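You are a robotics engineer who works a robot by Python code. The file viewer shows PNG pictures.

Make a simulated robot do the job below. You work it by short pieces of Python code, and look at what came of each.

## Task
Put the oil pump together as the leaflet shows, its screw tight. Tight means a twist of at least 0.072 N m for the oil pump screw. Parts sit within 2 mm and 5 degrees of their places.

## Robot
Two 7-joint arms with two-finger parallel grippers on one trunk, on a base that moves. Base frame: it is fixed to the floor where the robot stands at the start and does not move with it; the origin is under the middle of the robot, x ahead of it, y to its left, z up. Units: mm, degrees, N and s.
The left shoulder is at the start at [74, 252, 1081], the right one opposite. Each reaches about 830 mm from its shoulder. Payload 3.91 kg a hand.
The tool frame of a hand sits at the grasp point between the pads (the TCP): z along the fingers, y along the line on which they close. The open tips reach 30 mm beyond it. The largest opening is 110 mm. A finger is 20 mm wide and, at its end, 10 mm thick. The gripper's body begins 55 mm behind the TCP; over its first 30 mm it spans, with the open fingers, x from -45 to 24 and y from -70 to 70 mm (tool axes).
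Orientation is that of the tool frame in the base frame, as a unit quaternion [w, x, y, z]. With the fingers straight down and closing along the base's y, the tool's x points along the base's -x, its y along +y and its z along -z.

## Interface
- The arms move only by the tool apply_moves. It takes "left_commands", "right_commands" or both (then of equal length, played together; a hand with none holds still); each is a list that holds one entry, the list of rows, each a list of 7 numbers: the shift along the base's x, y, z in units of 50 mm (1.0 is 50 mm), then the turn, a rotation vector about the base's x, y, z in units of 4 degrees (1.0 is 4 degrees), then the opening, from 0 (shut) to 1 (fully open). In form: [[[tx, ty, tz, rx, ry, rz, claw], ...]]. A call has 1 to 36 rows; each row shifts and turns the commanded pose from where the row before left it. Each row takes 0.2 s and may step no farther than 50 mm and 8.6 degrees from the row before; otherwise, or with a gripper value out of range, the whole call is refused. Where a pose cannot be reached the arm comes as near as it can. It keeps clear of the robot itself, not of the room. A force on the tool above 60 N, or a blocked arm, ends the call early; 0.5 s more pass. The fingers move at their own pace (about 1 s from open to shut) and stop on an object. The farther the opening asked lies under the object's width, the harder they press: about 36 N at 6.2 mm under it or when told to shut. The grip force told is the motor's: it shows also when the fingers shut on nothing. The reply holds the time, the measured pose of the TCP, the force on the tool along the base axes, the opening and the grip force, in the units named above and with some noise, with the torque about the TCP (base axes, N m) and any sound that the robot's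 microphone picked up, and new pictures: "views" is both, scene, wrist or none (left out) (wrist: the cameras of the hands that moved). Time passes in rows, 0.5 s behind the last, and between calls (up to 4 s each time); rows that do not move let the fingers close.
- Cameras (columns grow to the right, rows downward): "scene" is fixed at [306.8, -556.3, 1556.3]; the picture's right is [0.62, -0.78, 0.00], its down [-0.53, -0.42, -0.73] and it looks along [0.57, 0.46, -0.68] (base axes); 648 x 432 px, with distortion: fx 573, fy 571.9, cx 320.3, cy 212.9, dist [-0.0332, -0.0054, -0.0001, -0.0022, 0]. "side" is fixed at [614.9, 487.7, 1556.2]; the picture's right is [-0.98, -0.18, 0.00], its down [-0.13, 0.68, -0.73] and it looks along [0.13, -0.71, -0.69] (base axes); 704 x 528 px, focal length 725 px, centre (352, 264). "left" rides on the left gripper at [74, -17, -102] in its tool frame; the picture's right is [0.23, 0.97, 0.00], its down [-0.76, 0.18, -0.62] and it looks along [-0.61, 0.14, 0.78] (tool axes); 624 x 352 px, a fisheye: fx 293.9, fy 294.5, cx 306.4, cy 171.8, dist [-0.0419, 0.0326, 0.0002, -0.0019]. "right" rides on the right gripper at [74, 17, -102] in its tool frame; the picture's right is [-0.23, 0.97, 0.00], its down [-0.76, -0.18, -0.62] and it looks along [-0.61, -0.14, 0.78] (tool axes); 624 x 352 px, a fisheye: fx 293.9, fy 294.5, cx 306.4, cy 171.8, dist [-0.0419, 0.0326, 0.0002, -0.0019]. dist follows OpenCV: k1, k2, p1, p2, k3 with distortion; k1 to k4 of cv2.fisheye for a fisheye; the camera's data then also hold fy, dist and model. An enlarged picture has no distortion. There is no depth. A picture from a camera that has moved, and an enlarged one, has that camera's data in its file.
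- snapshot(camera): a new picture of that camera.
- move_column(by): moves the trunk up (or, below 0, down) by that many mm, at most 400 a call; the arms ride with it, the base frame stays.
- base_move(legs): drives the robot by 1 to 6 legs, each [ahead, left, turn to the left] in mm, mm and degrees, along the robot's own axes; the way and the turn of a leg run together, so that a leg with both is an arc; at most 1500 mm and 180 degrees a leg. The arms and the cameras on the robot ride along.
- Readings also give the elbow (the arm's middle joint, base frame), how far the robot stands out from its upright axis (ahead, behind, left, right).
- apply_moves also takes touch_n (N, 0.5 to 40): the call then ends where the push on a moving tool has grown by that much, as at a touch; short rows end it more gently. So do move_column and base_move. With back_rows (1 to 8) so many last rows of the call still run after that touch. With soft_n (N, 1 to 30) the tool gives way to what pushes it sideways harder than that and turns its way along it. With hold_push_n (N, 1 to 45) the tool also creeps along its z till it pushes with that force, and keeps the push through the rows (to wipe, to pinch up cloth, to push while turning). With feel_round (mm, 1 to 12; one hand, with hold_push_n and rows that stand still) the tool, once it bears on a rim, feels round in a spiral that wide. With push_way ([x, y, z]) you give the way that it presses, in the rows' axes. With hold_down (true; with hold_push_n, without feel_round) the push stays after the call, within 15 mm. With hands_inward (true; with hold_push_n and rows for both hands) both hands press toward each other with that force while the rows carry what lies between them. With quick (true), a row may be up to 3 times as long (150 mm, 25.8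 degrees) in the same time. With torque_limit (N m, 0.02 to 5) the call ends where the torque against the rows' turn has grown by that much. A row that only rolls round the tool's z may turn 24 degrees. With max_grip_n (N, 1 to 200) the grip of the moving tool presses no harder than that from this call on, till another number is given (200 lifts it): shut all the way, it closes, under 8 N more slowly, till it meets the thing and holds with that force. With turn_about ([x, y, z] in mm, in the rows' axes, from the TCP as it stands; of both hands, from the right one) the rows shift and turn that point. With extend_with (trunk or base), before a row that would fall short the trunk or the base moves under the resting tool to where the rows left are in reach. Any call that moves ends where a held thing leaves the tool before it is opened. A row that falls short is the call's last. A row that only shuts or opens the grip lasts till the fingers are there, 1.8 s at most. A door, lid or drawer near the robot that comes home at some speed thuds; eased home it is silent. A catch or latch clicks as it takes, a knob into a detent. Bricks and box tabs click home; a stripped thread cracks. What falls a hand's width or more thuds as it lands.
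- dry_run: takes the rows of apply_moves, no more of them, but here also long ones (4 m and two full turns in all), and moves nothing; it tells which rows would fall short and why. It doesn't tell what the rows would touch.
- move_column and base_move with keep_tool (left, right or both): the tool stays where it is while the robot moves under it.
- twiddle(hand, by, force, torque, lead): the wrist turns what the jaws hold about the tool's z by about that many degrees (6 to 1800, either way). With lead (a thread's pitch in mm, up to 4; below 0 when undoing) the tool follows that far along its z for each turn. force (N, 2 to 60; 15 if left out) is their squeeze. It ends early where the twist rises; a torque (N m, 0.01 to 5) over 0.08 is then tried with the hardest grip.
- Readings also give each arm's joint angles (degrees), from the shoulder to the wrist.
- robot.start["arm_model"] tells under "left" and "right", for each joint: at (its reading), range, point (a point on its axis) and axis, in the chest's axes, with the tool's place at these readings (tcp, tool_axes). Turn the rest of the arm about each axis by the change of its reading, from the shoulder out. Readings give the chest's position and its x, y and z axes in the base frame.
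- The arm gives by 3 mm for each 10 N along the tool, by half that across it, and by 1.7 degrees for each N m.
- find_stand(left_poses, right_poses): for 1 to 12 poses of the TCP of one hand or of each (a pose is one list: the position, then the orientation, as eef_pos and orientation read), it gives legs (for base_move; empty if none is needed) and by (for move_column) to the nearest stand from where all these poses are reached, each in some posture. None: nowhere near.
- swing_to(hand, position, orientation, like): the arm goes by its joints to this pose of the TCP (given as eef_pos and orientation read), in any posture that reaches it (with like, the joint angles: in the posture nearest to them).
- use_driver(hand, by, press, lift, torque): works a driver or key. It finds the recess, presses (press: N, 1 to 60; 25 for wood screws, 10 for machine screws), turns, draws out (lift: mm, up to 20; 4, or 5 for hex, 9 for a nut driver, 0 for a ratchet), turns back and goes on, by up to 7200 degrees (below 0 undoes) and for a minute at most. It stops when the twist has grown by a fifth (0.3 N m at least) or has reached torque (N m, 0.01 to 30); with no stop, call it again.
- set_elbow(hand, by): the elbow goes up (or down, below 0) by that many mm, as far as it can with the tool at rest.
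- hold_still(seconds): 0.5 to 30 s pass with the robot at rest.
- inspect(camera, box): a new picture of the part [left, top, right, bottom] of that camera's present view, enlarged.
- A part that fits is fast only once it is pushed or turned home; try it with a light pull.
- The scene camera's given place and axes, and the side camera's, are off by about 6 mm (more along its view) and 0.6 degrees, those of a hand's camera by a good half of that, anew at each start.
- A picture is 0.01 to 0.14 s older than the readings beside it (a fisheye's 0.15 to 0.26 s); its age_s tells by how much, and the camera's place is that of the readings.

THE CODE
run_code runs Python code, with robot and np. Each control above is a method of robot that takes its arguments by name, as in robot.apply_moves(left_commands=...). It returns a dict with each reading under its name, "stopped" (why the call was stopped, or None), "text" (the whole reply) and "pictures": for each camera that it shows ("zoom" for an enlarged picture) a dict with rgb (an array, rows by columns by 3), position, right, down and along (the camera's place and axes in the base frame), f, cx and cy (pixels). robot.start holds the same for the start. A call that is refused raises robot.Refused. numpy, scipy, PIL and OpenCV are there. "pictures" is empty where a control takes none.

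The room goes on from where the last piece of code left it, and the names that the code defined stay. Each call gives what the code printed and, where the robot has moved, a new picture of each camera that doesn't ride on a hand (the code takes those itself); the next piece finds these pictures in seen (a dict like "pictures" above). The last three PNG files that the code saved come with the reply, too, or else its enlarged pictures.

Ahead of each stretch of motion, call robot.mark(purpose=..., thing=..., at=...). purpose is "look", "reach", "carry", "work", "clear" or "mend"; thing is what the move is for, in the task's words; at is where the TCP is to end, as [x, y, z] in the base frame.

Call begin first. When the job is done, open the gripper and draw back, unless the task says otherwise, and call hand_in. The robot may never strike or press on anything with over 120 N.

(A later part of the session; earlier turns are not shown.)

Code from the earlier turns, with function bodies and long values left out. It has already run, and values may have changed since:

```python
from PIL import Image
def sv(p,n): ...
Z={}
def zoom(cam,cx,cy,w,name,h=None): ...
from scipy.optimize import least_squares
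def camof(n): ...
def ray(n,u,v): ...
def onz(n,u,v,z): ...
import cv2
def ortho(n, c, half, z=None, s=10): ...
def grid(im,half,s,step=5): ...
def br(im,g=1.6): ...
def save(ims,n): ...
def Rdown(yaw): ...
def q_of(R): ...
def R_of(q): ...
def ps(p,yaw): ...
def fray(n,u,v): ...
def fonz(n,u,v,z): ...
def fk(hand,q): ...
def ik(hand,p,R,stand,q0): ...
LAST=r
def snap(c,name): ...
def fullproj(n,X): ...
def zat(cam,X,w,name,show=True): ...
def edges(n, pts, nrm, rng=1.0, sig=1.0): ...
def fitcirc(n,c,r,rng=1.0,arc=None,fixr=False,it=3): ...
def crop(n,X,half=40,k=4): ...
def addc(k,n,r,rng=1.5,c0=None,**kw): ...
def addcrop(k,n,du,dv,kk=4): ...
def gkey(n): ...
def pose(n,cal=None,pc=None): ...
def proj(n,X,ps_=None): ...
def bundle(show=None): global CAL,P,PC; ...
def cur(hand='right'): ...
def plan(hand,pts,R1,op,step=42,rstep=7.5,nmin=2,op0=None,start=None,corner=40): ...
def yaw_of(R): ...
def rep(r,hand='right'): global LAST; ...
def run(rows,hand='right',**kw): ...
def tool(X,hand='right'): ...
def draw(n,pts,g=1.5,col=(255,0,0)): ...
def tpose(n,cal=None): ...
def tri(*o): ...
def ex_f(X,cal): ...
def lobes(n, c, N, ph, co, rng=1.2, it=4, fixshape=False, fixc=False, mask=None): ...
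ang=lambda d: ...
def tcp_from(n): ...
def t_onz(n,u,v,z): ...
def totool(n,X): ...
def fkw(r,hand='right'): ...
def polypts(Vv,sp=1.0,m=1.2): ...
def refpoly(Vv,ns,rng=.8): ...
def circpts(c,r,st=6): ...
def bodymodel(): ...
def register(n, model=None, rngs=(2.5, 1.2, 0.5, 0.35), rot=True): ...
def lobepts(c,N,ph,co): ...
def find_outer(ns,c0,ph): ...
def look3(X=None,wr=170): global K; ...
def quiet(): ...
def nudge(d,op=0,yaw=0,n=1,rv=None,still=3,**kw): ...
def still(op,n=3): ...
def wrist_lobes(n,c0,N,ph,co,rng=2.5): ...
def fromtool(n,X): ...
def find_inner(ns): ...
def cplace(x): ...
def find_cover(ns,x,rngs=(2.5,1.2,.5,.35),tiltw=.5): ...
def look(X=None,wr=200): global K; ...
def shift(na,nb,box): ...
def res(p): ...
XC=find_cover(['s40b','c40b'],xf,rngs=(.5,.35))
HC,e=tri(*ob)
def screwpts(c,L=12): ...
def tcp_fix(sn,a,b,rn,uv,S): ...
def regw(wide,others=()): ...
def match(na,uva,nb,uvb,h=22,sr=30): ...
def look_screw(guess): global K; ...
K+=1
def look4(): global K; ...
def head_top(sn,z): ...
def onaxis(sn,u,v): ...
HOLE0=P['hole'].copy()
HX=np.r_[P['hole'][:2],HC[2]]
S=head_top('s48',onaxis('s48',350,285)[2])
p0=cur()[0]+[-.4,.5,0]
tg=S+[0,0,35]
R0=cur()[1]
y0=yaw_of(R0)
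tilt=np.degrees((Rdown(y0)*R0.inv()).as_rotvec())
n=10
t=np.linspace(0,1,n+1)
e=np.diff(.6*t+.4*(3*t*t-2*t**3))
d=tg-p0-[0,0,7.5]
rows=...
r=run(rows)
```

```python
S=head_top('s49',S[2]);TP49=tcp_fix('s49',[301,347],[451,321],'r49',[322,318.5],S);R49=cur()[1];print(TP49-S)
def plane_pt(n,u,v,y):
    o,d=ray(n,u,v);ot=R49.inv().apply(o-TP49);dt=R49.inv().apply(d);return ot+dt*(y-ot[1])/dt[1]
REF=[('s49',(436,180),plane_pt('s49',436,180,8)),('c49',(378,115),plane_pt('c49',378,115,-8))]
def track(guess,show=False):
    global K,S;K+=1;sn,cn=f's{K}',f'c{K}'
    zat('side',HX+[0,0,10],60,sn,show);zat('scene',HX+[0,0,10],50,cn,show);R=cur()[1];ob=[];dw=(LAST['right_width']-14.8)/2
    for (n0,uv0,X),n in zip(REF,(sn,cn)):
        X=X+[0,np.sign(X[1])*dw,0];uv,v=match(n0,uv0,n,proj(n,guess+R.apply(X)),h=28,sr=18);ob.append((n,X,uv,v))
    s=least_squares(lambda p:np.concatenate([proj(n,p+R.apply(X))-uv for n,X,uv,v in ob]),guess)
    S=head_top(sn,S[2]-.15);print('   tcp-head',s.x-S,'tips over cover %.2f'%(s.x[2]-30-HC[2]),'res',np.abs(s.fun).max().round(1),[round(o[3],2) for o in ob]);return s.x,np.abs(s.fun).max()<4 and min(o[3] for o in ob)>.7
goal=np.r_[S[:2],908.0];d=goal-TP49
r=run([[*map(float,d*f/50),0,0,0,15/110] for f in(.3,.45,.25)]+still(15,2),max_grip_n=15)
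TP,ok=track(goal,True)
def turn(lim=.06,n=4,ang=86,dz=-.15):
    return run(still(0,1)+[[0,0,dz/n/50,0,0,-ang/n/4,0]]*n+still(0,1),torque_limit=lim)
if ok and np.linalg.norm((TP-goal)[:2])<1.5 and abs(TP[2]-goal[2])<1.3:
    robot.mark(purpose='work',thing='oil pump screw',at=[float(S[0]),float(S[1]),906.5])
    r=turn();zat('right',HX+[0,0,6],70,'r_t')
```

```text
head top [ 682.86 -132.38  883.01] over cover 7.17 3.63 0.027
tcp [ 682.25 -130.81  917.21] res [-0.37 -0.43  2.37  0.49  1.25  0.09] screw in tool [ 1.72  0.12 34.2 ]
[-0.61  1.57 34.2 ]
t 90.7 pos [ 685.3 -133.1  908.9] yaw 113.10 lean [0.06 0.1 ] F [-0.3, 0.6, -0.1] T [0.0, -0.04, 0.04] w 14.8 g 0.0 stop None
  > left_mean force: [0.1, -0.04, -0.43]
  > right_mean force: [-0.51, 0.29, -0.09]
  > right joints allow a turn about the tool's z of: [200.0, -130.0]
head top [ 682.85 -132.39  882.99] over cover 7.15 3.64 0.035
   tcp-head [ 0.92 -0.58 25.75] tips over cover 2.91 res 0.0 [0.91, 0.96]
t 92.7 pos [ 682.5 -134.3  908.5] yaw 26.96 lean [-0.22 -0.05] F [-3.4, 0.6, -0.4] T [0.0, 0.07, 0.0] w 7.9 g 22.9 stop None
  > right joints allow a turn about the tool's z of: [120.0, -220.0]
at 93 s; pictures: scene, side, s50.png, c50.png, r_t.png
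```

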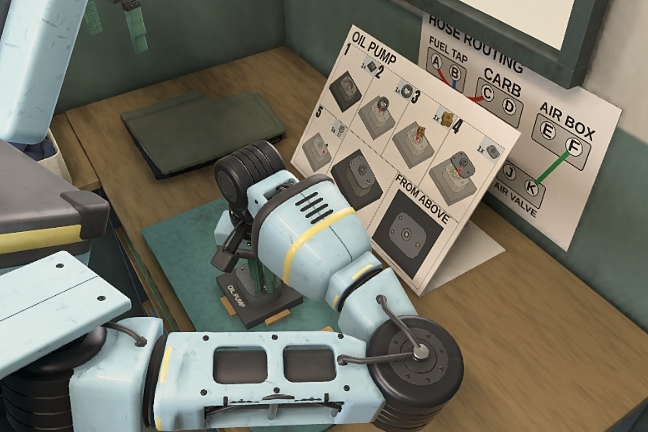

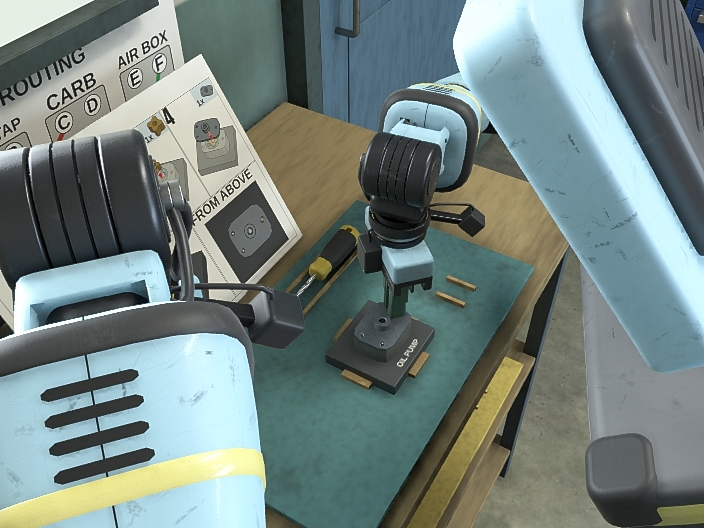

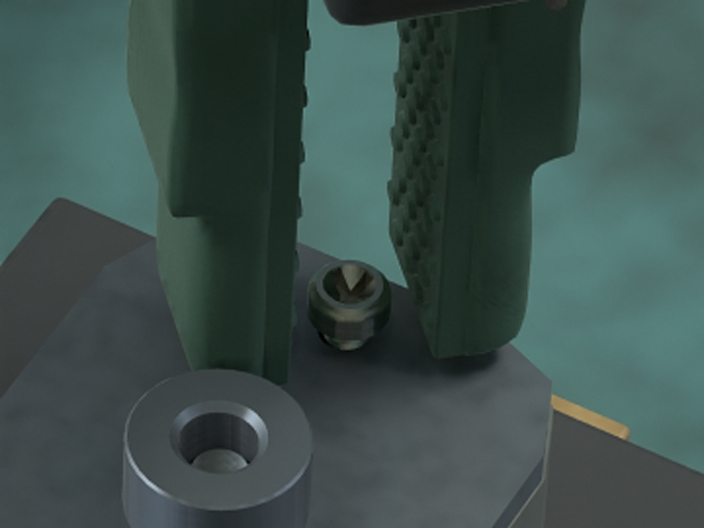

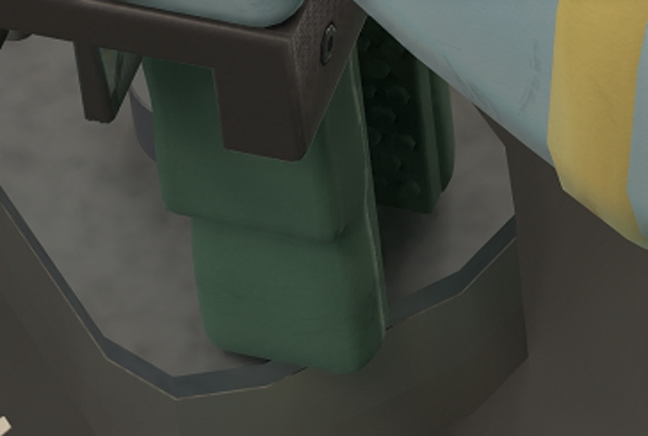

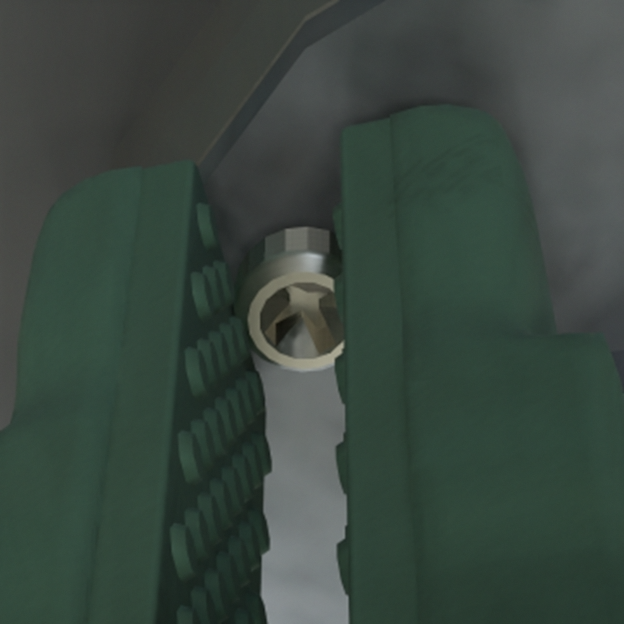

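```python
def rep(r,hand='right'):
    global LAST
    LAST={**LAST,**r};p,R=cur(hand)
    print('t',r.get('time_s'),'pos',p,'yaw %.1f'%yaw_of(R),'F',r[hand+'_wrist_force'],r.get(hand+'_mean force',''),'T',r[hand+'_ft_torque'],'w',r[hand+'_width'],'g',r[hand+'_grasp_force'],'stop',r['stopped'])
    for l in r['text'].split('\n'):
        if not l.startswith(('time_s','left_','right_','trunk','robot x','stands','chest','right joints allow','stopped')): print('  >',l)
def back(d,to=113):
    a=to-yaw_of(cur()[1]);n=max(1,int(np.ceil(a/23)))
    return run(still(15,1)+[[*map(float,np.array(d)/n/50),0,0,float(a/n/4),15/110]]*n+still(15,1))
def cycle():
    global TP,r
    goal=np.r_[S[:2],max(S[2]+25.3,HC[2]+30.9)];d=.5*(goal-TP)
    r=back(d)
    if r['stopped']: return False
    TP,ok=track(goal);print('   base px',shift('s49',f's{K}',(10,170,130,270)))
    if not(ok and np.linalg.norm((TP-goal)[:2])<2 and TP[2]-S[2]<27.6 and TP[2]-30-HC[2]>.1): return False
    r=turn();return not r['stopped'] and np.linalg.norm(r['right_wrist_force'])<12
for i in range(6):
    if not cycle(): print('break');break
sv(Z[f's{K}'],'a.png');zat('right',HX+[0,0,6],70,'r_t')
```

```text
t 94.4 pos [ 684.  -134.3  908. ] yaw 113.7 F [0.5, -0.2, 0.9]  T [0.0, 0.02, -0.02] w 15.0 g 0.0 stop None
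head top [ 682.87 -132.38  882.81] over cover 6.98 3.64 0.034
   tcp-head [ 0.48 -0.27 25.11] tips over cover 2.09 res 0.2 [0.79, 0.93]
   base px [-0.19  0.13]
t 96.2 pos [ 683.1 -133.1  907.8] yaw 27.2 F [-3.9, -0.1, -0.5]  T [0.0, 0.13, -0.03] w 8.0 g 25.6 stop None
t 97.9 pos [ 683.9 -132.8  909.5] yaw 113.3 F [0.9, 0.4, -0.3]  T [0.05, -0.01, 0.0] w 14.9 g 0.1 stop None
head top [ 682.89 -132.38  882.64] over cover 6.81 3.65 0.027
   tcp-head [-0.22  0.44 25.78] tips over cover 2.59 res 0.4 [0.9, 0.96]
   base px [-0.4   0.09]
t 100.5 pos [ 683.7 -132.7  908.8] yaw 27.1 F [0.1, 3.5, -2.5]  T [0.1, -0.04, -0.01] w 7.9 g 25.8 stop None
t 103.3 pos [ 682.7 -134.8  907.1] yaw 112.8 F [-0.4, 0.8, -0.1]  T [0.01, -0.02, -0.02] w 14.9 g 0.1 stop None
head top [ 682.89 -132.38  882.46] over cover 6.63 3.64 0.031
   tcp-head [-0.06 -0.02 25.21] tips over cover 1.84 res 0.5 [0.88, 0.95]
   base px [-0.44 -0.07]
t 105.2 pos [ 682.7 -134.8  906.9] yaw 26.7 F [-1.3, 2.0, 0.0]  T [0.04, 0.03, -0.03] w 7.9 g 26.0 stop None
t 106.9 pos [ 683.  -135.3  907.3] yaw 113.7 F [-0.4, -0.6, 0.2]  T [0.01, 0.0, -0.02] w 15.1 g 0.1 stop None
head top [ 682.91 -132.38  882.32] over cover 6.49 3.66 0.035
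   tcp-head [ 0.26 -0.57 25.32] tips over cover 1.81 res 0.2 [0.87, 0.92]
   base px [-0.47 -0.13]
t 108.9 pos [ 682.3 -135.   907. ] yaw 27.1 F [-4.4, 0.5, 0.4]  T [-0.02, 0.07, -0.02] w 7.8 g 25.9 stop None
t 110.6 pos [ 684.4 -132.6  907.7] yaw 113.3 F [-0.6, -0.1, -0.2]  T [0.02, 0.0, 0.02] w 15.0 g 0.2 stop None
head top [ 682.92 -132.38  882.1 ] over cover 6.27 3.65 0.03
   tcp-head [ 0.61  0.1  25.94] tips over cover 2.21 res 0.4 [0.86, 0.92]
   base px [-0.69 -0.17]
t 112.3 pos [ 683.9 -134.2  908.3] yaw 27.1 F [-1.6, -1.3, 0.8]  T [-0.04, 0.01, -0.03] w 7.9 g 25.1 stop None
t 114.0 pos [ 683.5 -134.6  907.3] yaw 113.4 F [0.7, 0.4, 0.3]  T [0.0, 0.0, -0.01] w 15.1 g 0.0 stop None
head top [ 682.96 -132.37  881.92] over cover 6.09 3.66 0.033
   tcp-head [-0.06 -0.16 25.16] tips over cover 1.25 res 0.0 [0.9, 0.95]
   base px [-0.96 -0.09]
t 115.9 pos [ 683.4 -134.4  907.2] yaw 26.9 F [1.8, -2.7, -0.2]  T [-0.04, -0.05, 0.03] w 8.0 g 25.8 stop None
at 116 s; pictures: scene, side, a.png, r_t.png
```

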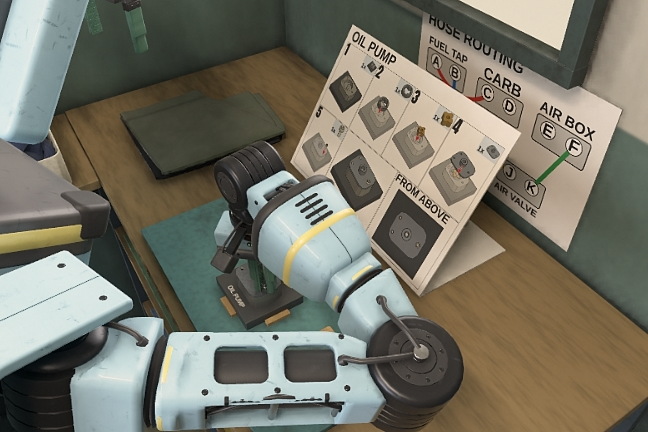

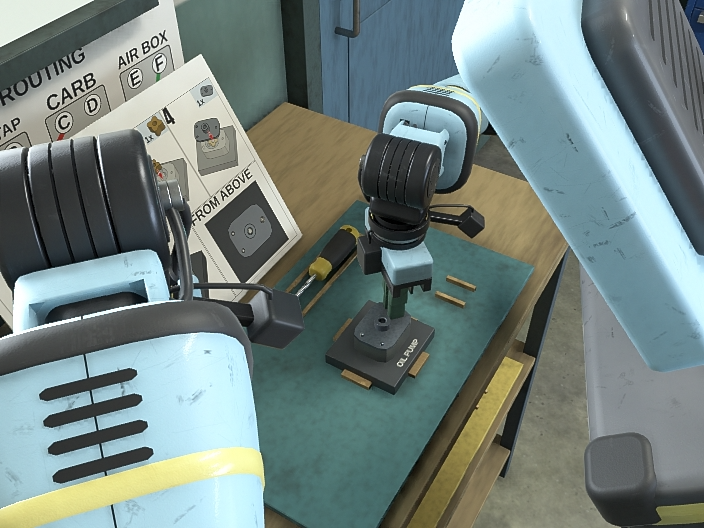

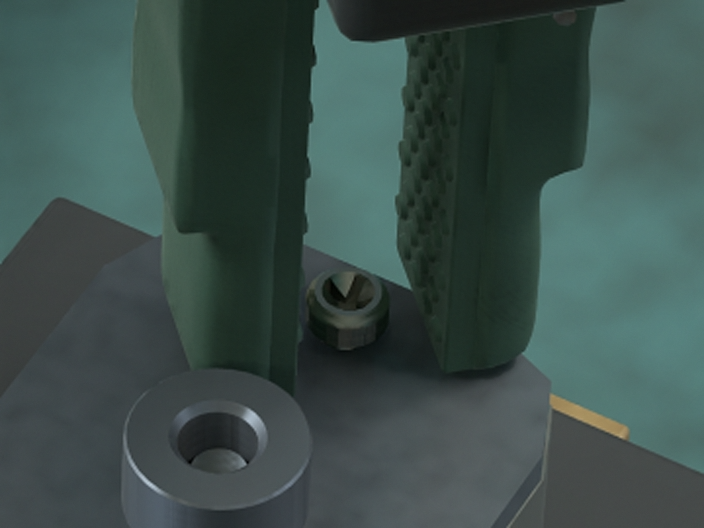

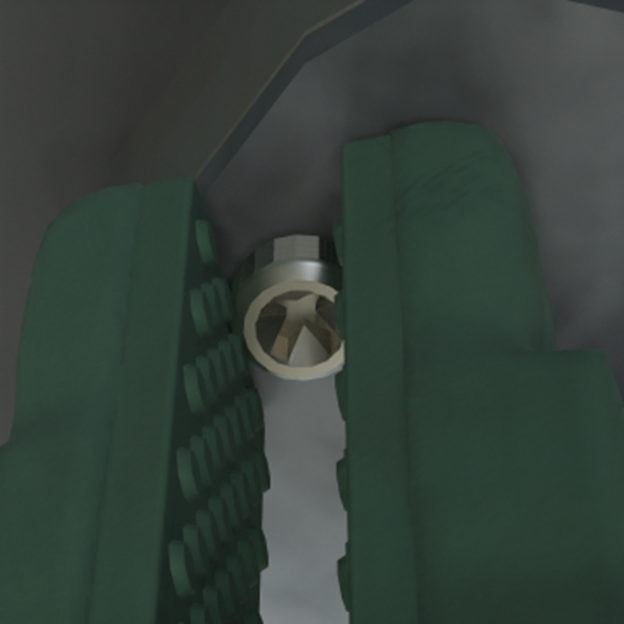

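```python
def turn(lim=.06,n=4,ang=86,dz=0):
    return run(still(0,1)+[[0,0,dz/n/50,0,0,-ang/n/4,0]]*n+still(0,1),torque_limit=lim)
for i in range(8):
    if not cycle(): print('break');break
sv(Z[f's{K}'],'a.png');zat('right',HX+[0,0,6],70,'r_t');zat('scene',HX+[0,0,4],30,'c_t')
```

```text
t 117.6 pos [ 683.8 -134.5  907.3] yaw 113.4 F [-0.4, 0.6, -0.1]  T [0.02, -0.01, 0.01] w 15.0 g 0.1 stop None
head top [ 682.95 -132.38  881.72] over cover 5.88 3.66 0.036
   tcp-head [ 0.17 -0.06 25.38] tips over cover 1.26 res 0.4 [0.89, 0.95]
   base px [-0.93 -0.04]
t 119.5 pos [ 683.4 -134.4  907.1] yaw 27.2 F [2.2, -1.7, -1.0]  T [-0.02, -0.02, 0.04] w 8.1 g 25.2 stop None
t 121.2 pos [ 681.1 -132.8  907.9] yaw 113.2 F [-0.3, 0.7, 0.2]  T [0.02, -0.03, 0.02] w 15.1 g 0.2 stop None
head top [ 682.93 -132.38  881.47] over cover 5.64 3.64 0.027
   tcp-head [-1.91 -0.25 26.4 ] tips over cover 2.03 res 0.5 [0.65, 0.94]
   base px [-0.88  0.02]
break
at 121 s; pictures: scene, side, a.png, r_t.png, c_t.png
```

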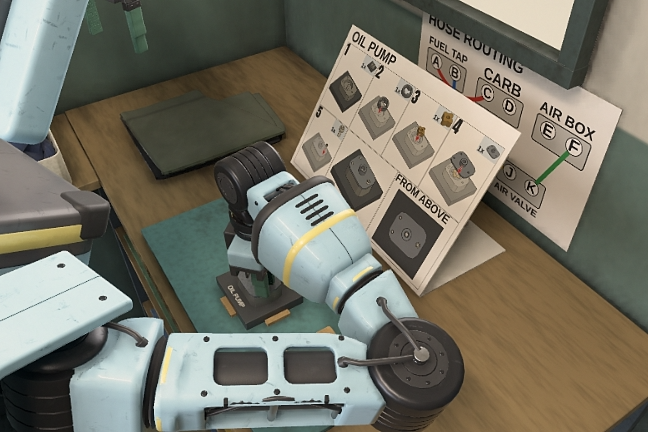

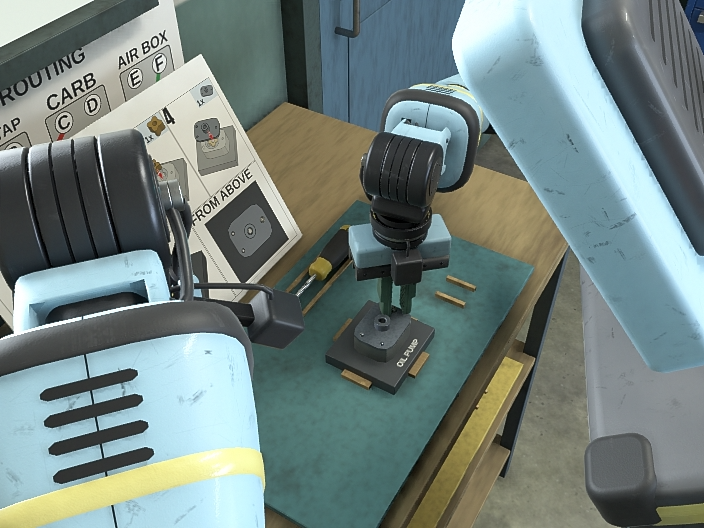

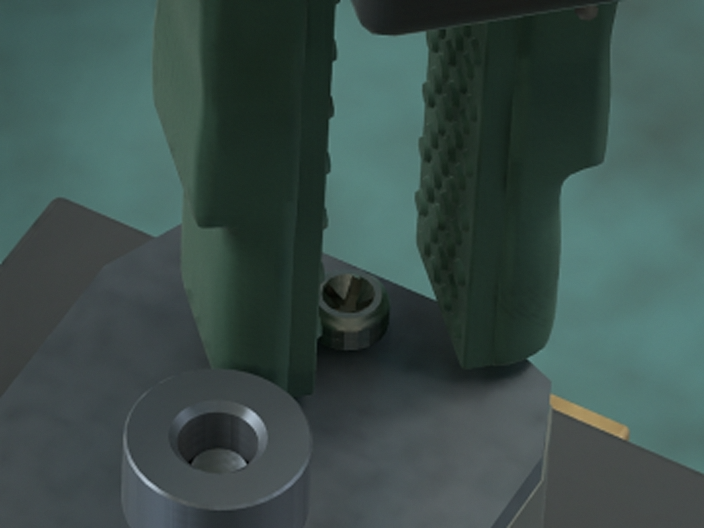

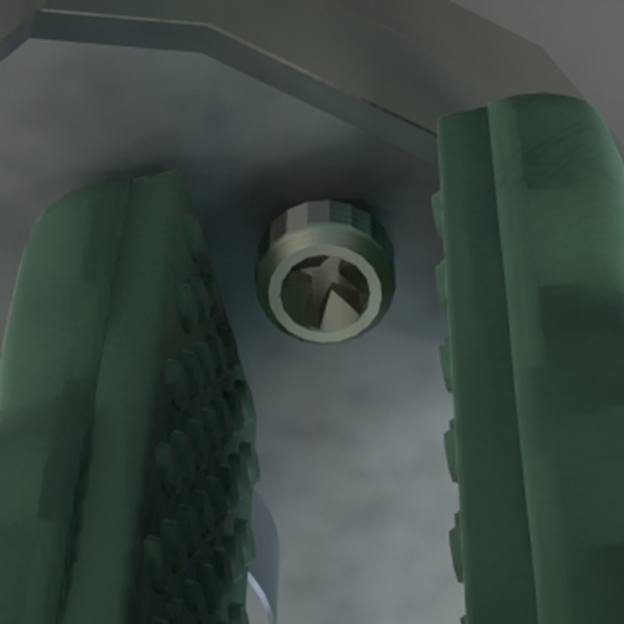

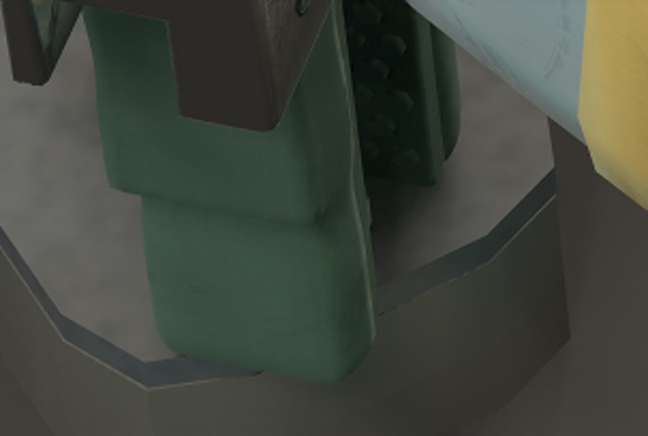

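```python
def track(guess,show=False):
    global K,S;K+=1;sn,cn=f's{K}',f'c{K}'
    zat('side',HX+[0,0,10],60,sn,show);zat('scene',HX+[0,0,10],50,cn,show);R=cur()[1];ob=[];dw=(LAST['right_width']-14.8)/2
    for (n0,uv0,X),n in zip(REF,(sn,cn)):
        X=X+[0,np.sign(X[1])*dw,0];uv,v=match(n0,uv0,n,proj(n,guess+R.apply(X)),h=28,sr=30);ob.append((n,X,uv,v))
    s=least_squares(lambda p:np.concatenate([proj(n,p+R.apply(X))-uv for n,X,uv,v in ob]),guess)
    S=head_top(sn,S[2]-.1);print('   tcp-head',s.x-S,'tips over cover %.2f'%(s.x[2]-30-HC[2]),'res',np.abs(s.fun).max().round(1),[round(o[3],2) for o in ob]);return s.x,np.abs(s.fun).max()<2 and min(o[3] for o in ob)>.65
def goalp(): return np.r_[S[:2],HC[2]+30.9]
def centre(tol=1.3):
    global TP
    for k in range(3):
        TP,ok=track(goalp())
        if not ok: return False
        if np.linalg.norm((TP-S)[:2])<tol and TP[2]-S[2]<27.5 and TP[2]-30-HC[2]>.15: return True
        if k<2: nudge(.8*(goalp()-TP),op=15,still=2)
    return False
def cycle(first=False):
    global TP,r
    if not first:
        r=back(.4*(goalp()-TP))
        if r['stopped']: return False
    if not centre(): return False
    r=turn();return not r['stopped'] and np.linalg.norm(r['right_wrist_force'])<12 and r['right_width']>7
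for i in range(7):
    if not cycle(i==0): print('break');break
print('   base px',shift('s49',f's{K}',(10,170,130,270)))
sv(Z[f's{K}'],'a.png');zat('right',HX+[0,0,6],70,'r_t');zat('scene',HX+[0,0,4],30,'c_t')
```

```text
head top [ 682.91 -132.38  880.96] over cover 5.12 3.31 0.097
   tcp-head [-2.11 -0.32 27.05] tips over cover 2.17 res 0.4 [0.88, 0.94]
t 121.8 pos [ 684.  -133.6  907.1] yaw 112.8 F [0.6, 0.5, 0.7] [0.6, 0.13, 0.03] T [0.01, -0.01, 0.0] w 15.1 g 0.1 stop None
head top [ 682.93 -132.38  881.47] over cover 5.64 3.64 0.023
   tcp-head [-0.01  0.35 25.42] tips over cover 1.06 res 0.3 [0.91, 0.95]
t 123.7 pos [ 684.3 -133.7  906.9] yaw 26.8 F [-1.5, -0.4, 0.3]  T [0.0, -0.01, 0.02] w 7.9 g 25.5 stop None
t 125.4 pos [ 685.7 -133.1  906.6] yaw 113.3 F [-0.4, -0.3, 0.4]  T [0.02, -0.02, -0.02] w 15.1 g 0.0 stop None
head top [ 682.96 -132.38  881.35] over cover 5.51 3.65 0.037
   tcp-head [ 1.    0.68 25.1 ] tips over cover 0.61 res 0.1 [0.87, 0.95]
t 127.3 pos [ 684.6 -133.6  907.7] yaw 27.4 F [-2.0, -1.1, 0.5]  T [-0.02, 0.01, -0.01] w 8.1 g 24.9 stop None
t 129.0 pos [ 685.  -134.   907.9] yaw 113.1 F [0.5, 0.7, -0.4]  T [-0.03, -0.04, -0.03] w 14.8 g 0.0 stop None
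head top [ 682.97 -132.37  881.11] over cover 5.28 3.65 0.026
   tcp-head [ 0.64 -0.22 25.43] tips over cover 0.71 res 0.9 [0.91, 0.95]
t 130.8 pos [ 683.6 -133.6  906.4] yaw 26.8 F [-2.4, -0.7, 0.0]  T [-0.04, 0.06, -0.03] w 7.5 g 25.4 stop None
t 132.5 pos [ 684.1 -132.   906.5] yaw 113.0 F [-0.2, 1.0, -0.5]  T [-0.01, 0.01, 0.02] w 15.0 g 0.0 stop None
head top [ 682.98 -132.37  880.91] over cover 5.07 3.65 0.043
   tcp-head [ 0.87  0.74 25.39] tips over cover 0.47 res 0.2 [0.88, 0.96]
t 134.8 pos [ 684.6 -133.   906.6] yaw 27.1 F [0.4, -0.8, -0.1]  T [0.04, 0.02, -0.01] w 7.6 g 24.4 stop stopped in row 6 (right hand): the torque grew by the amount asked; the commanded pose is now the measured one
break
   base px [-1.43 -0.13]
at 135 s; pictures: scene, side, a.png, r_t.png, c_t.png
```

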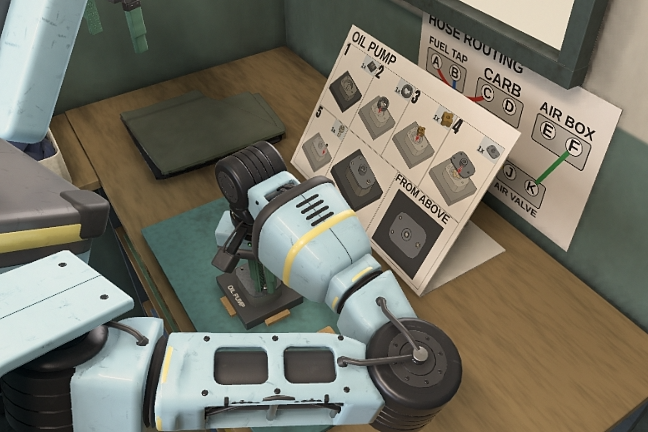

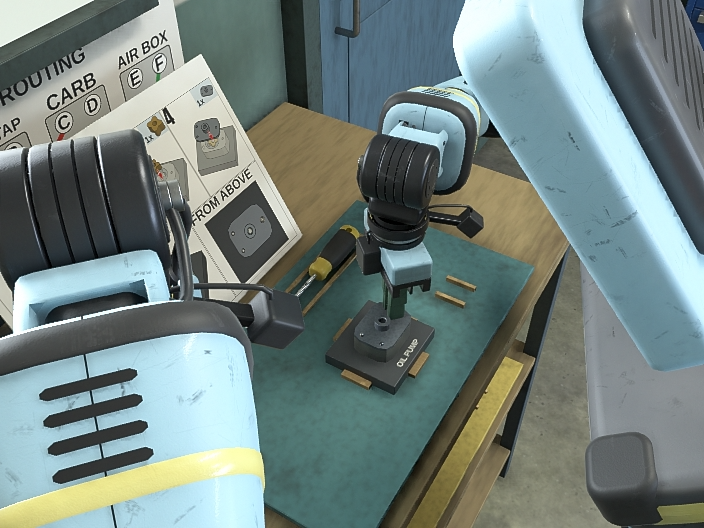

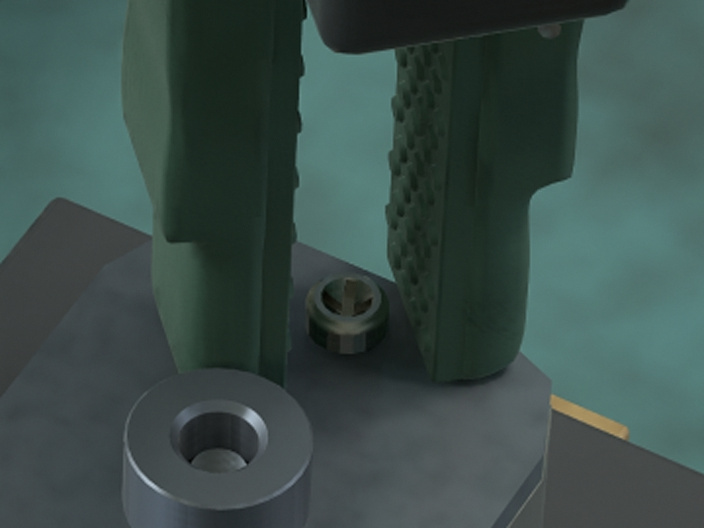

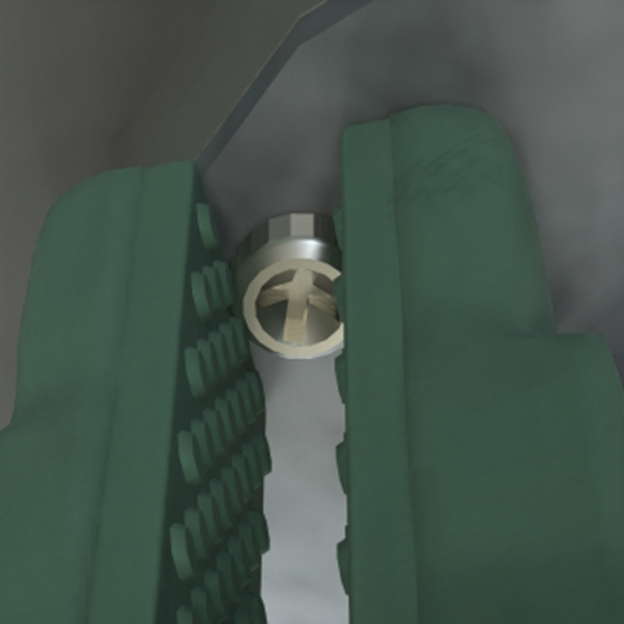

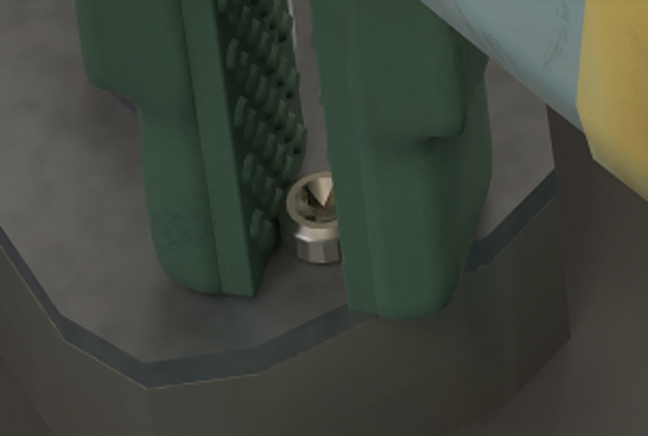

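```python
def goalp(): return np.r_[S[:2],HC[2]+31.0]
HP=[]
def headpic(lbl=''):
    Z['r_h']=robot.inspect(camera='right',box=[280,96,340,156])['pictures']['zoom']
    g=(np.arange(240)-119.5)/18;X=np.stack([-g[:,None]+0*g[None],g[None]+0*g[:,None],np.full((240,240),26.5)],-1)
    uv=proj('r_h',X,tpose('r_h')).astype(np.float32);im=br(cv2.remap(Z['r_h']['rgb'],uv[...,0],uv[...,1],cv2.INTER_CUBIC),1.5)
    cv2.putText(im,lbl+' y%.0f'%yaw_of(cur()[1]),(3,14),0,.45,(255,255,0));HP.append(im)
def cycle(first=False,**kw):
    global TP,r
    if not first:
        r=back(.4*(goalp()-TP))
        if r['stopped']: return False
    if not centre(): return False
    headpic('before');r=turn(**kw);headpic('after');return not r['stopped'] and np.linalg.norm(r['right_wrist_force'])<12 and r['right_width']>7
def showhp(): Image.fromarray(np.vstack([np.hstack(HP[0::2]),np.hstack(HP[1::2])])).save('hp.png');HP.clear()
for i in range(6):
    if not cycle(lim=.07,n=5): print('break');break
print('   base px',shift('s49',f's{K}',(10,170,130,270)))
sv(Z[f's{K}'],'a.png');zat('scene',HX+[0,0,4],30,'c_t');showhp()
```

```text
t 136.6 pos [ 684.1 -133.5  906.8] yaw 113.2 F [0.2, 0.7, 1.0]  T [-0.01, 0.01, -0.04] w 14.9 g 0.0 stop None
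head top [ 682.98 -132.37  880.73] over cover 4.90 3.64 0.028
   tcp-head [ 0.32  1.83 28.67] tips over cover 3.57 res 8.7 [0.86, 0.93]
break
   base px [-1.54 -0.06]
Traceback (most recent call last):
  File "code71", line 19, in <module>
    sv(Z[f's{K}'],'a.png');zat('scene',HX+[0,0,4],30,'c_t');showhp()
                                                            ~~~~~~^^
  File "code71", line 15, in showhp
    def showhp(): Image.fromarray(np.vstack([np.hstack(HP[0::2]),np.hstack(HP[1::2])])).save('hp.png');HP.clear()
                                             ~~~~~~~~~^^^^^^^^^^
ValueError: need at least one array to concatenate
at 137 s; pictures: scene, side, a.png, c_t.png
```

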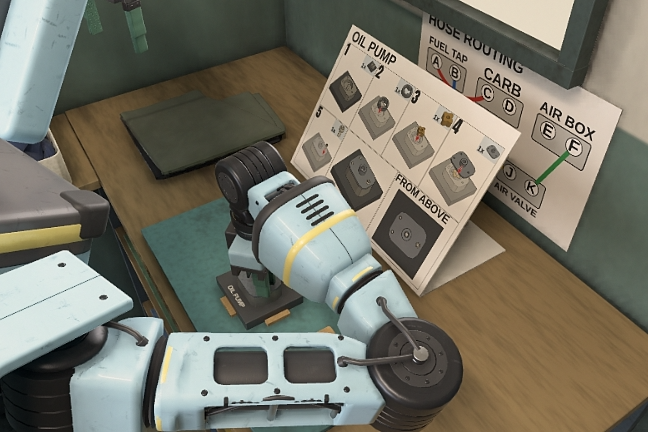

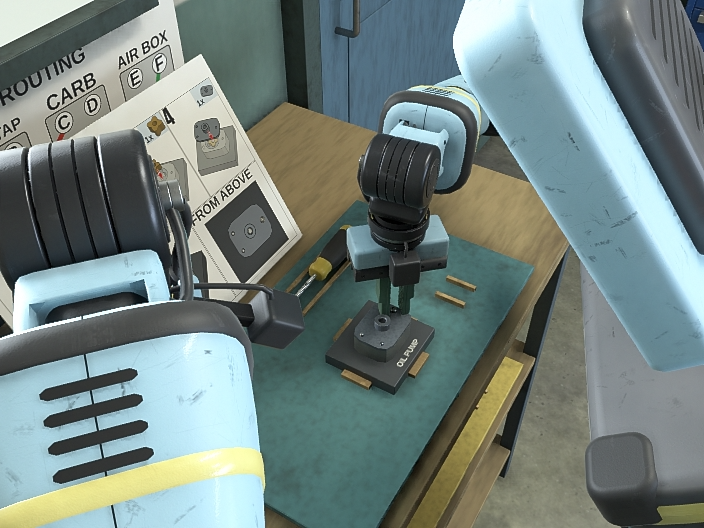

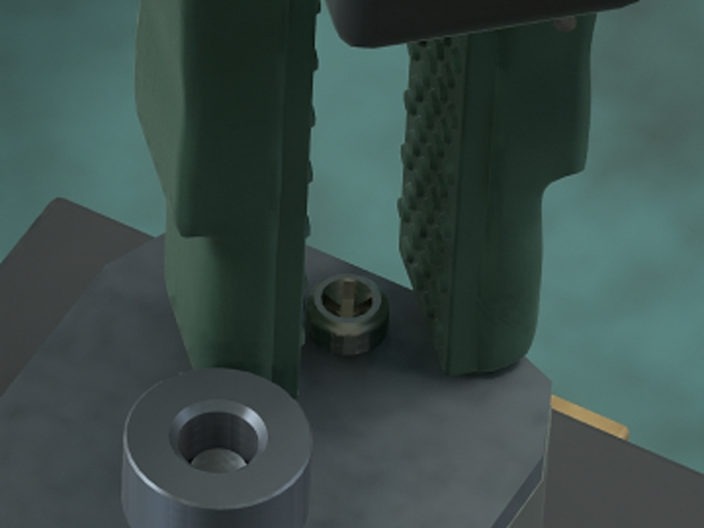

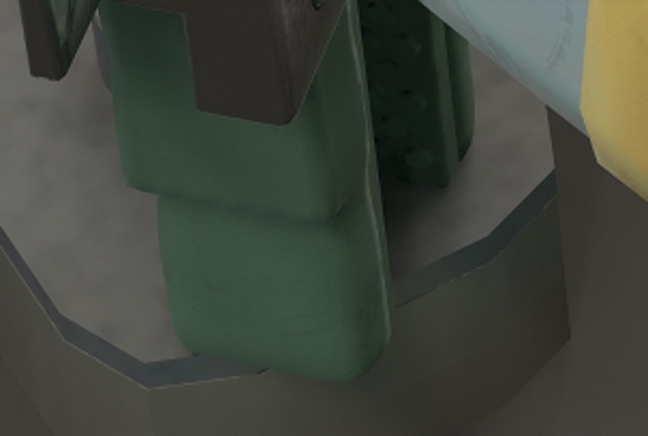

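```python
def track(guess,show=False):
    global K,S;K+=1;sn,cn=f's{K}',f'c{K}'
    zat('side',HX+[0,0,10],60,sn,show);zat('scene',HX+[0,0,10],50,cn,show);R=cur()[1];dw=(LAST['right_width']-14.8)/2
    for sr in(14,20,26):
        ob=[]
        for (n0,uv0,X),n in zip(REF,(sn,cn)):
            X=X+[0,np.sign(X[1])*dw,0];uv,v=match(n0,uv0,n,proj(n,guess+R.apply(X)),h=28,sr=sr if n==sn else 26);ob.append((n,X,uv,v))
        s=least_squares(lambda p:np.concatenate([proj(n,p+R.apply(X))-uv for n,X,uv,v in ob]),guess);ok=np.abs(s.fun).max()<2 and min(o[3] for o in ob)>.72
        if ok: break
    S=head_top(sn,S[2]-.1);print('   tcp-head',s.x-S,'tips over cover %.2f'%(s.x[2]-30-HC[2]),'res',np.abs(s.fun).max().round(1),[round(o[3],2) for o in ob]);return s.x,ok
for i in range(6):
    if not cycle(i==0,lim=.07,n=5): print('break');break
print('   base px',shift('s49',f's{K}',(10,170,130,270)))
sv(Z[f's{K}'],'a.png');zat('scene',HX+[0,0,4],30,'c_t')
if HP: showhp()
```

```text
head top [ 682.98 -132.37  880.73] over cover 4.90 3.64 0.031
   tcp-head [ 0.24  1.57 28.33] tips over cover 3.23 res 7.8 [0.86, 0.93]
break
   base px [-1.52 -0.06]
at 137 s; pictures: a.png, c_t.png
```

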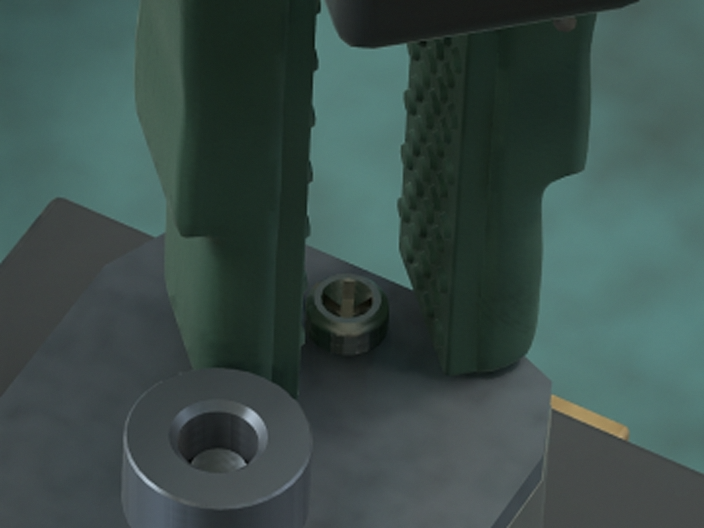

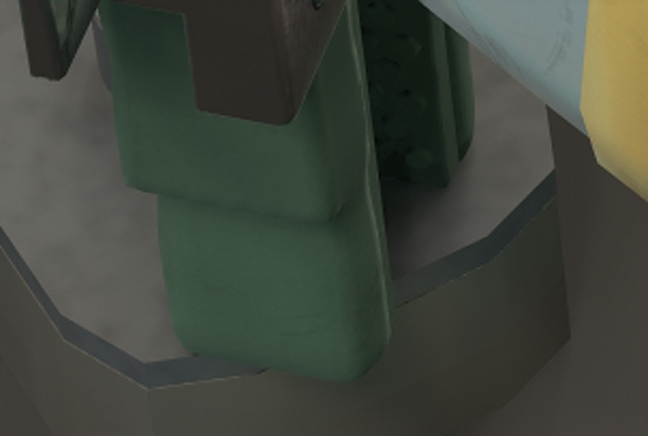

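```python
REF=[('s49',(562,128),plane_pt('s49',562,128,18)),('c49',(308,186),plane_pt('c49',308,186,20))]
for i in range(6):
    if not cycle(i==0,lim=.07,n=5): print('break');break
print('   base px',shift('s49',f's{K}',(10,170,130,270)))
sv(Z[f's{K}'],'a.png');zat('scene',HX+[0,0,4],30,'c_t')
if HP: showhp()
```

```text
head top [ 682.98 -132.37  880.73] over cover 4.90 3.64 0.031
   tcp-head [-0.37 -0.45 25.67] tips over cover 0.57 res 0.4 [1.0, 0.97]
t 138.7 pos [ 684.1 -133.4  906.6] yaw 26.8 F [-0.1, 0.9, -1.0]  T [0.08, -0.03, 0.01] w 8.0 g 24.6 stop None
t 140.4 pos [ 683.4 -134.8  906.6] yaw 113.6 F [0.9, 0.2, -0.4]  T [0.02, -0.02, 0.02] w 14.7 g 0.0 stop None
head top [ 682.94 -132.38  880.55] over cover 4.72 3.66 0.036
   tcp-head [-0.39 -0.67 26.74] tips over cover 1.46 res 0.1 [1.0, 0.98]
t 142.2 pos [ 683.1 -134.4  906.5] yaw 27.3 F [-0.3, 1.4, -0.4]  T [-0.01, -0.03, 0.0] w 7.8 g 25.4 stop None
t 143.9 pos [ 683.2 -134.3  906.4] yaw 113.3 F [-0.8, -0.7, 0.1]  T [0.03, 0.04, 0.01] w 15.3 g 0.1 stop None
head top [ 682.92 -132.38  880.37] over cover 4.53 3.63 0.026
   tcp-head [-0.28 -0.03 26.71] tips over cover 1.24 res 0.2 [1.0, 0.98]
t 145.9 pos [ 683.1 -134.2  908.4] yaw 26.8 F [0.1, -1.0, 2.7]  T [-0.02, -0.03, 0.0] w 8.1 g 24.7 stop None
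t 147.8 pos [ 683.8 -132.6  908.4] yaw 113.3 F [0.0, -0.2, 0.6]  T [0.01, -0.02, 0.0] w 14.7 g 0.0 stop None
head top [ 682.87 -132.38  880.18] over cover 4.35 3.64 0.027
   tcp-head [-0.55  0.44 27.9 ] tips over cover 2.24 res 0.2 [1.0, 0.97]
t 148.4 pos [ 684.  -135.1  906.4] yaw 113.0 F [0.4, -0.3, 0.4] [-0.15, -0.04, 0.64] T [0.02, -0.03, 0.0] w 14.7 g 0.2 stop None
head top [ 682.88 -132.38  880.19] over cover 4.35 3.65 0.026
   tcp-head [-0.06 -0.39 26.05] tips over cover 0.41 res 0.3 [1.0, 0.97]
t 151.6 pos [ 683.6 -134.9  906.4] yaw 27.8 F [-0.1, -0.3, 0.8]  T [0.0, -0.01, 0.03] w 7.8 g 24.9 stop stopped in row 7 (right hand): the torque grew by the amount asked; the commanded pose is now the measured one
break
   base px [-0.06 -0.26]
at 152 s; pictures: scene, side, a.png, c_t.png, hp.png
```

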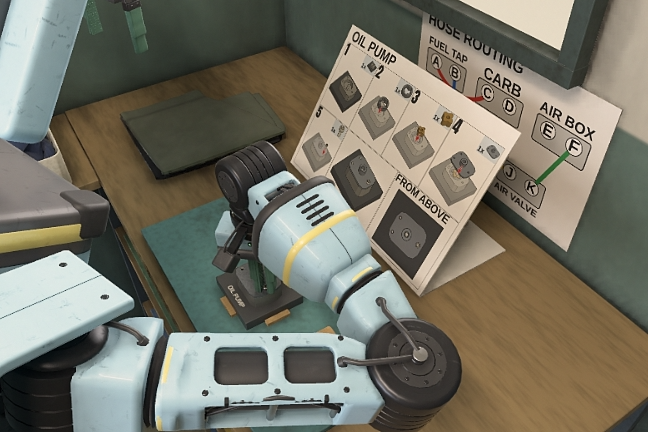

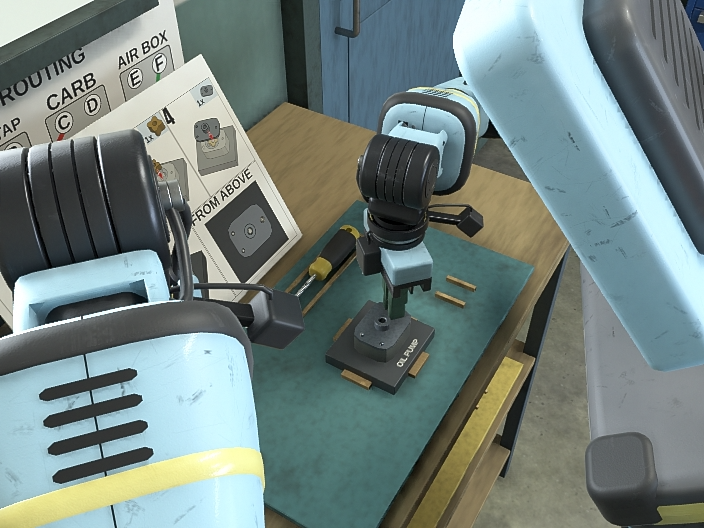

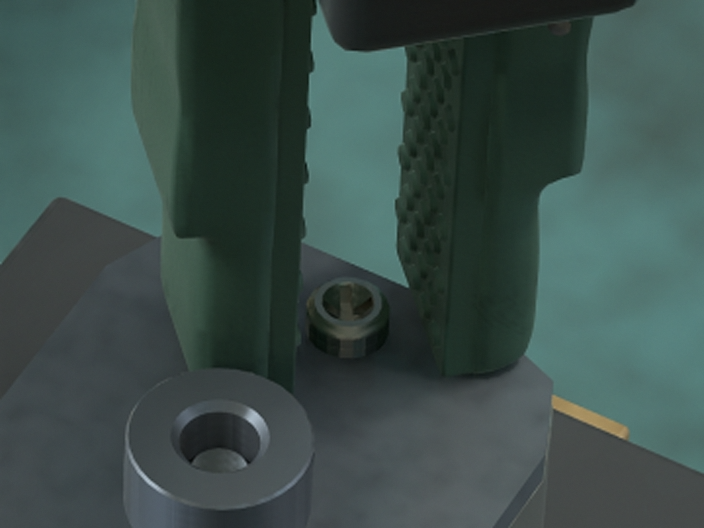

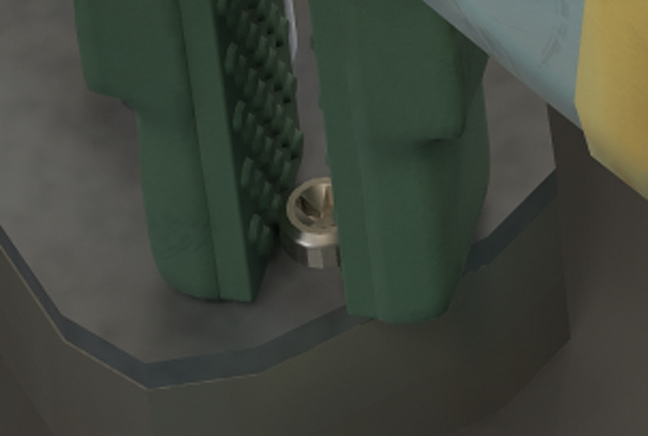

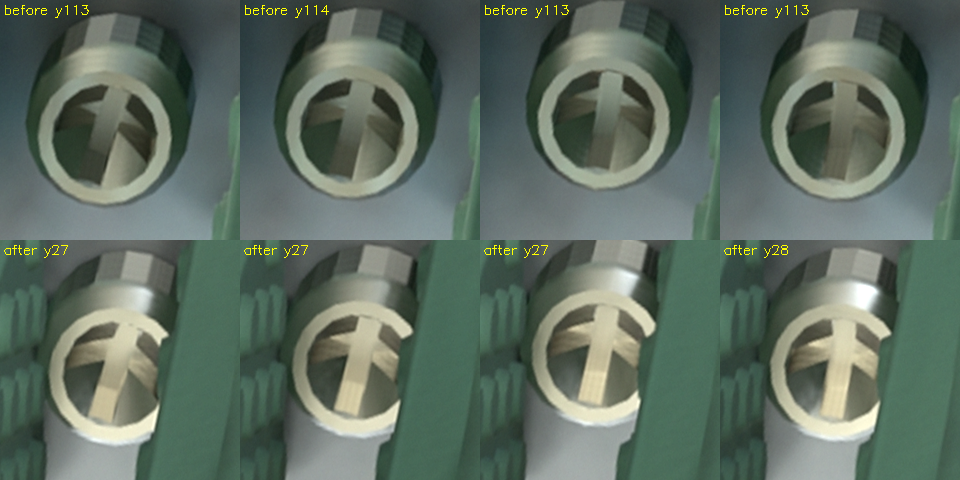

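```python
r=back([0,0,.4])
if centre(1.0):
    headpic('before')
    r=run(still(0,1),max_grip_n=200)
    r=run([[0,0,0,0,0,-1.25,0]]*17+still(0,1),torque_limit=.11);headpic('after')
    zat('scene',HX+[0,0,4],30,'c_t');showhp()
```

```text
t 153.5 pos [ 683.  -133.2  906.3] yaw 113.3 F [0.3, 1.1, -0.8]  T [0.0, 0.0, 0.05] w 15.1 g 0.1 stop None
head top [ 682.9  -132.38  879.95] over cover 4.12 3.65 0.035
   tcp-head [ 0.06  0.39 26.44] tips over cover 0.56 res 0.2 [1.0, 0.97]
t 154.0 pos [ 682.9 -133.3  906.3] yaw 113.3 F [-0.2, -1.1, -0.2] [-0.22, -0.27, 0.23] T [-0.03, 0.0, -0.03] w 8.0 g 35.7 stop None
t 157.8 pos [ 683.3 -133.6  906.2] yaw 28.4 F [-1.1, 1.1, 1.1]  T [0.02, 0.02, 0.02] w 7.7 g 36.0 stop None
at 158 s; pictures: scene, side, c_t.png, hp.png
```

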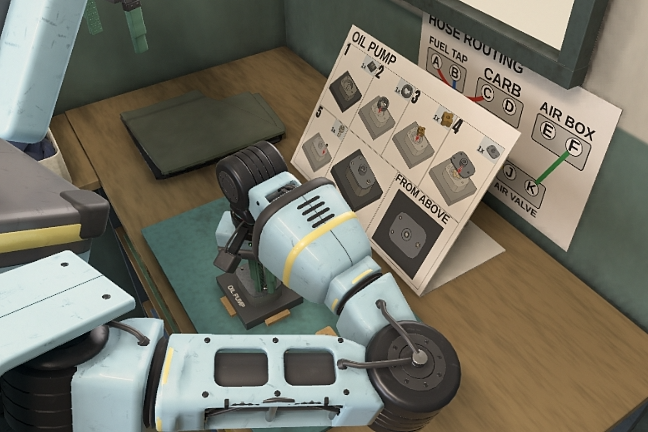

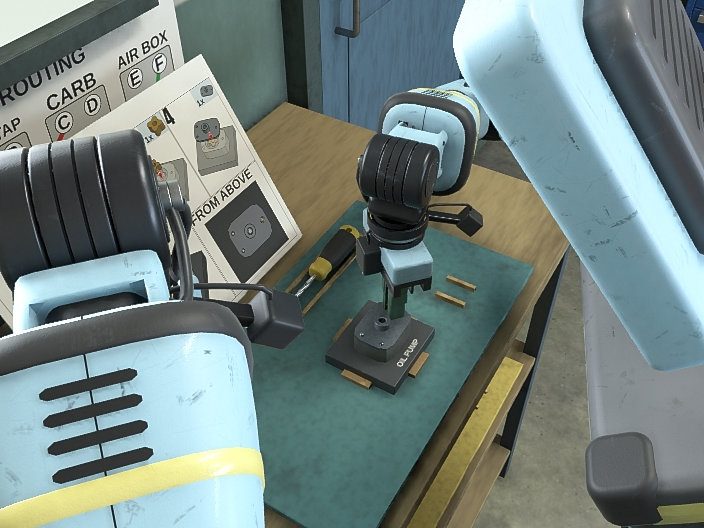

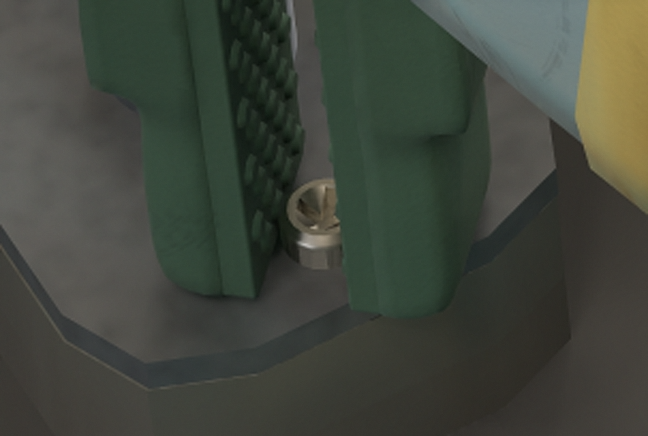

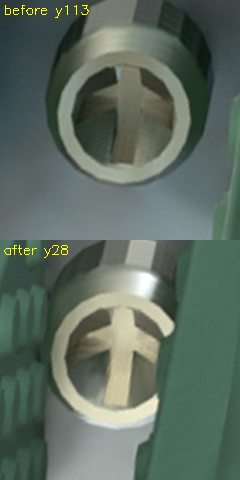

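```python
def tight_stroke(lim=.11):
    global r
    r=back(.3*(goalp()-[0,0,.2]-TP))
    if centre(1.1):
        headpic('before')
        r=run(still(0,1)+[[0,0,0,0,0,-1.25,0]]*17+still(0,1),torque_limit=lim);headpic('after')
        zat('scene',HX+[0,0,4],30,'c_t');showhp()
    print('   base px',shift('s49',f's{K}',(10,170,130,270)));sv(Z[f's{K}'],'a.png')
tight_stroke()
```

```text
t 159.5 pos [ 685.3 -133.7  907.2] yaw 113.0 F [-0.2, 0.0, 0.4]  T [0.0, 0.02, -0.04] w 15.0 g 0.0 stop None
head top [ 682.93 -132.38  879.83] over cover 3.99 3.63 0.027
   tcp-head [ 1.34 -0.06 26.5 ] tips over cover 0.49 res 0.5 [0.99, 0.98]
t 160.2 pos [ 684.7 -133.6  907.1] yaw 112.8 F [0.2, 0.2, 0.0] [-0.49, -0.09, 0.41] T [-0.01, -0.01, 0.0] w 15.0 g 0.0 stop None
head top [ 682.93 -132.38  879.82] over cover 3.99 3.64 0.026
   tcp-head [ 0.24 -0.61 27.5 ] tips over cover 1.49 res 0.5 [1.0, 0.98]
t 160.9 pos [ 683.9 -134.8  906.7] yaw 112.8 F [-0.4, 0.2, -0.3] [0.01, 0.29, -0.46] T [-0.01, -0.02, -0.01] w 15.0 g 0.1 stop None
head top [ 682.93 -132.38  879.82] over cover 3.98 3.64 0.026
   tcp-head [ 0.29 -0.57 26.47] tips over cover 0.46 res 0.6 [0.99, 0.98]
t 163.3 pos [ 683.5 -134.6  906.7] yaw 86.2 F [1.5, -3.0, -0.9]  T [0.0, 0.03, -0.05] w 8.1 g 35.8 stop stopped in row 7 (right hand): the torque grew by the amount asked; the commanded pose is now the measured one
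   base px [-0.75 -0.41]
at 163 s; pictures: scene, side, c_t.png, hp.png, a.png
```

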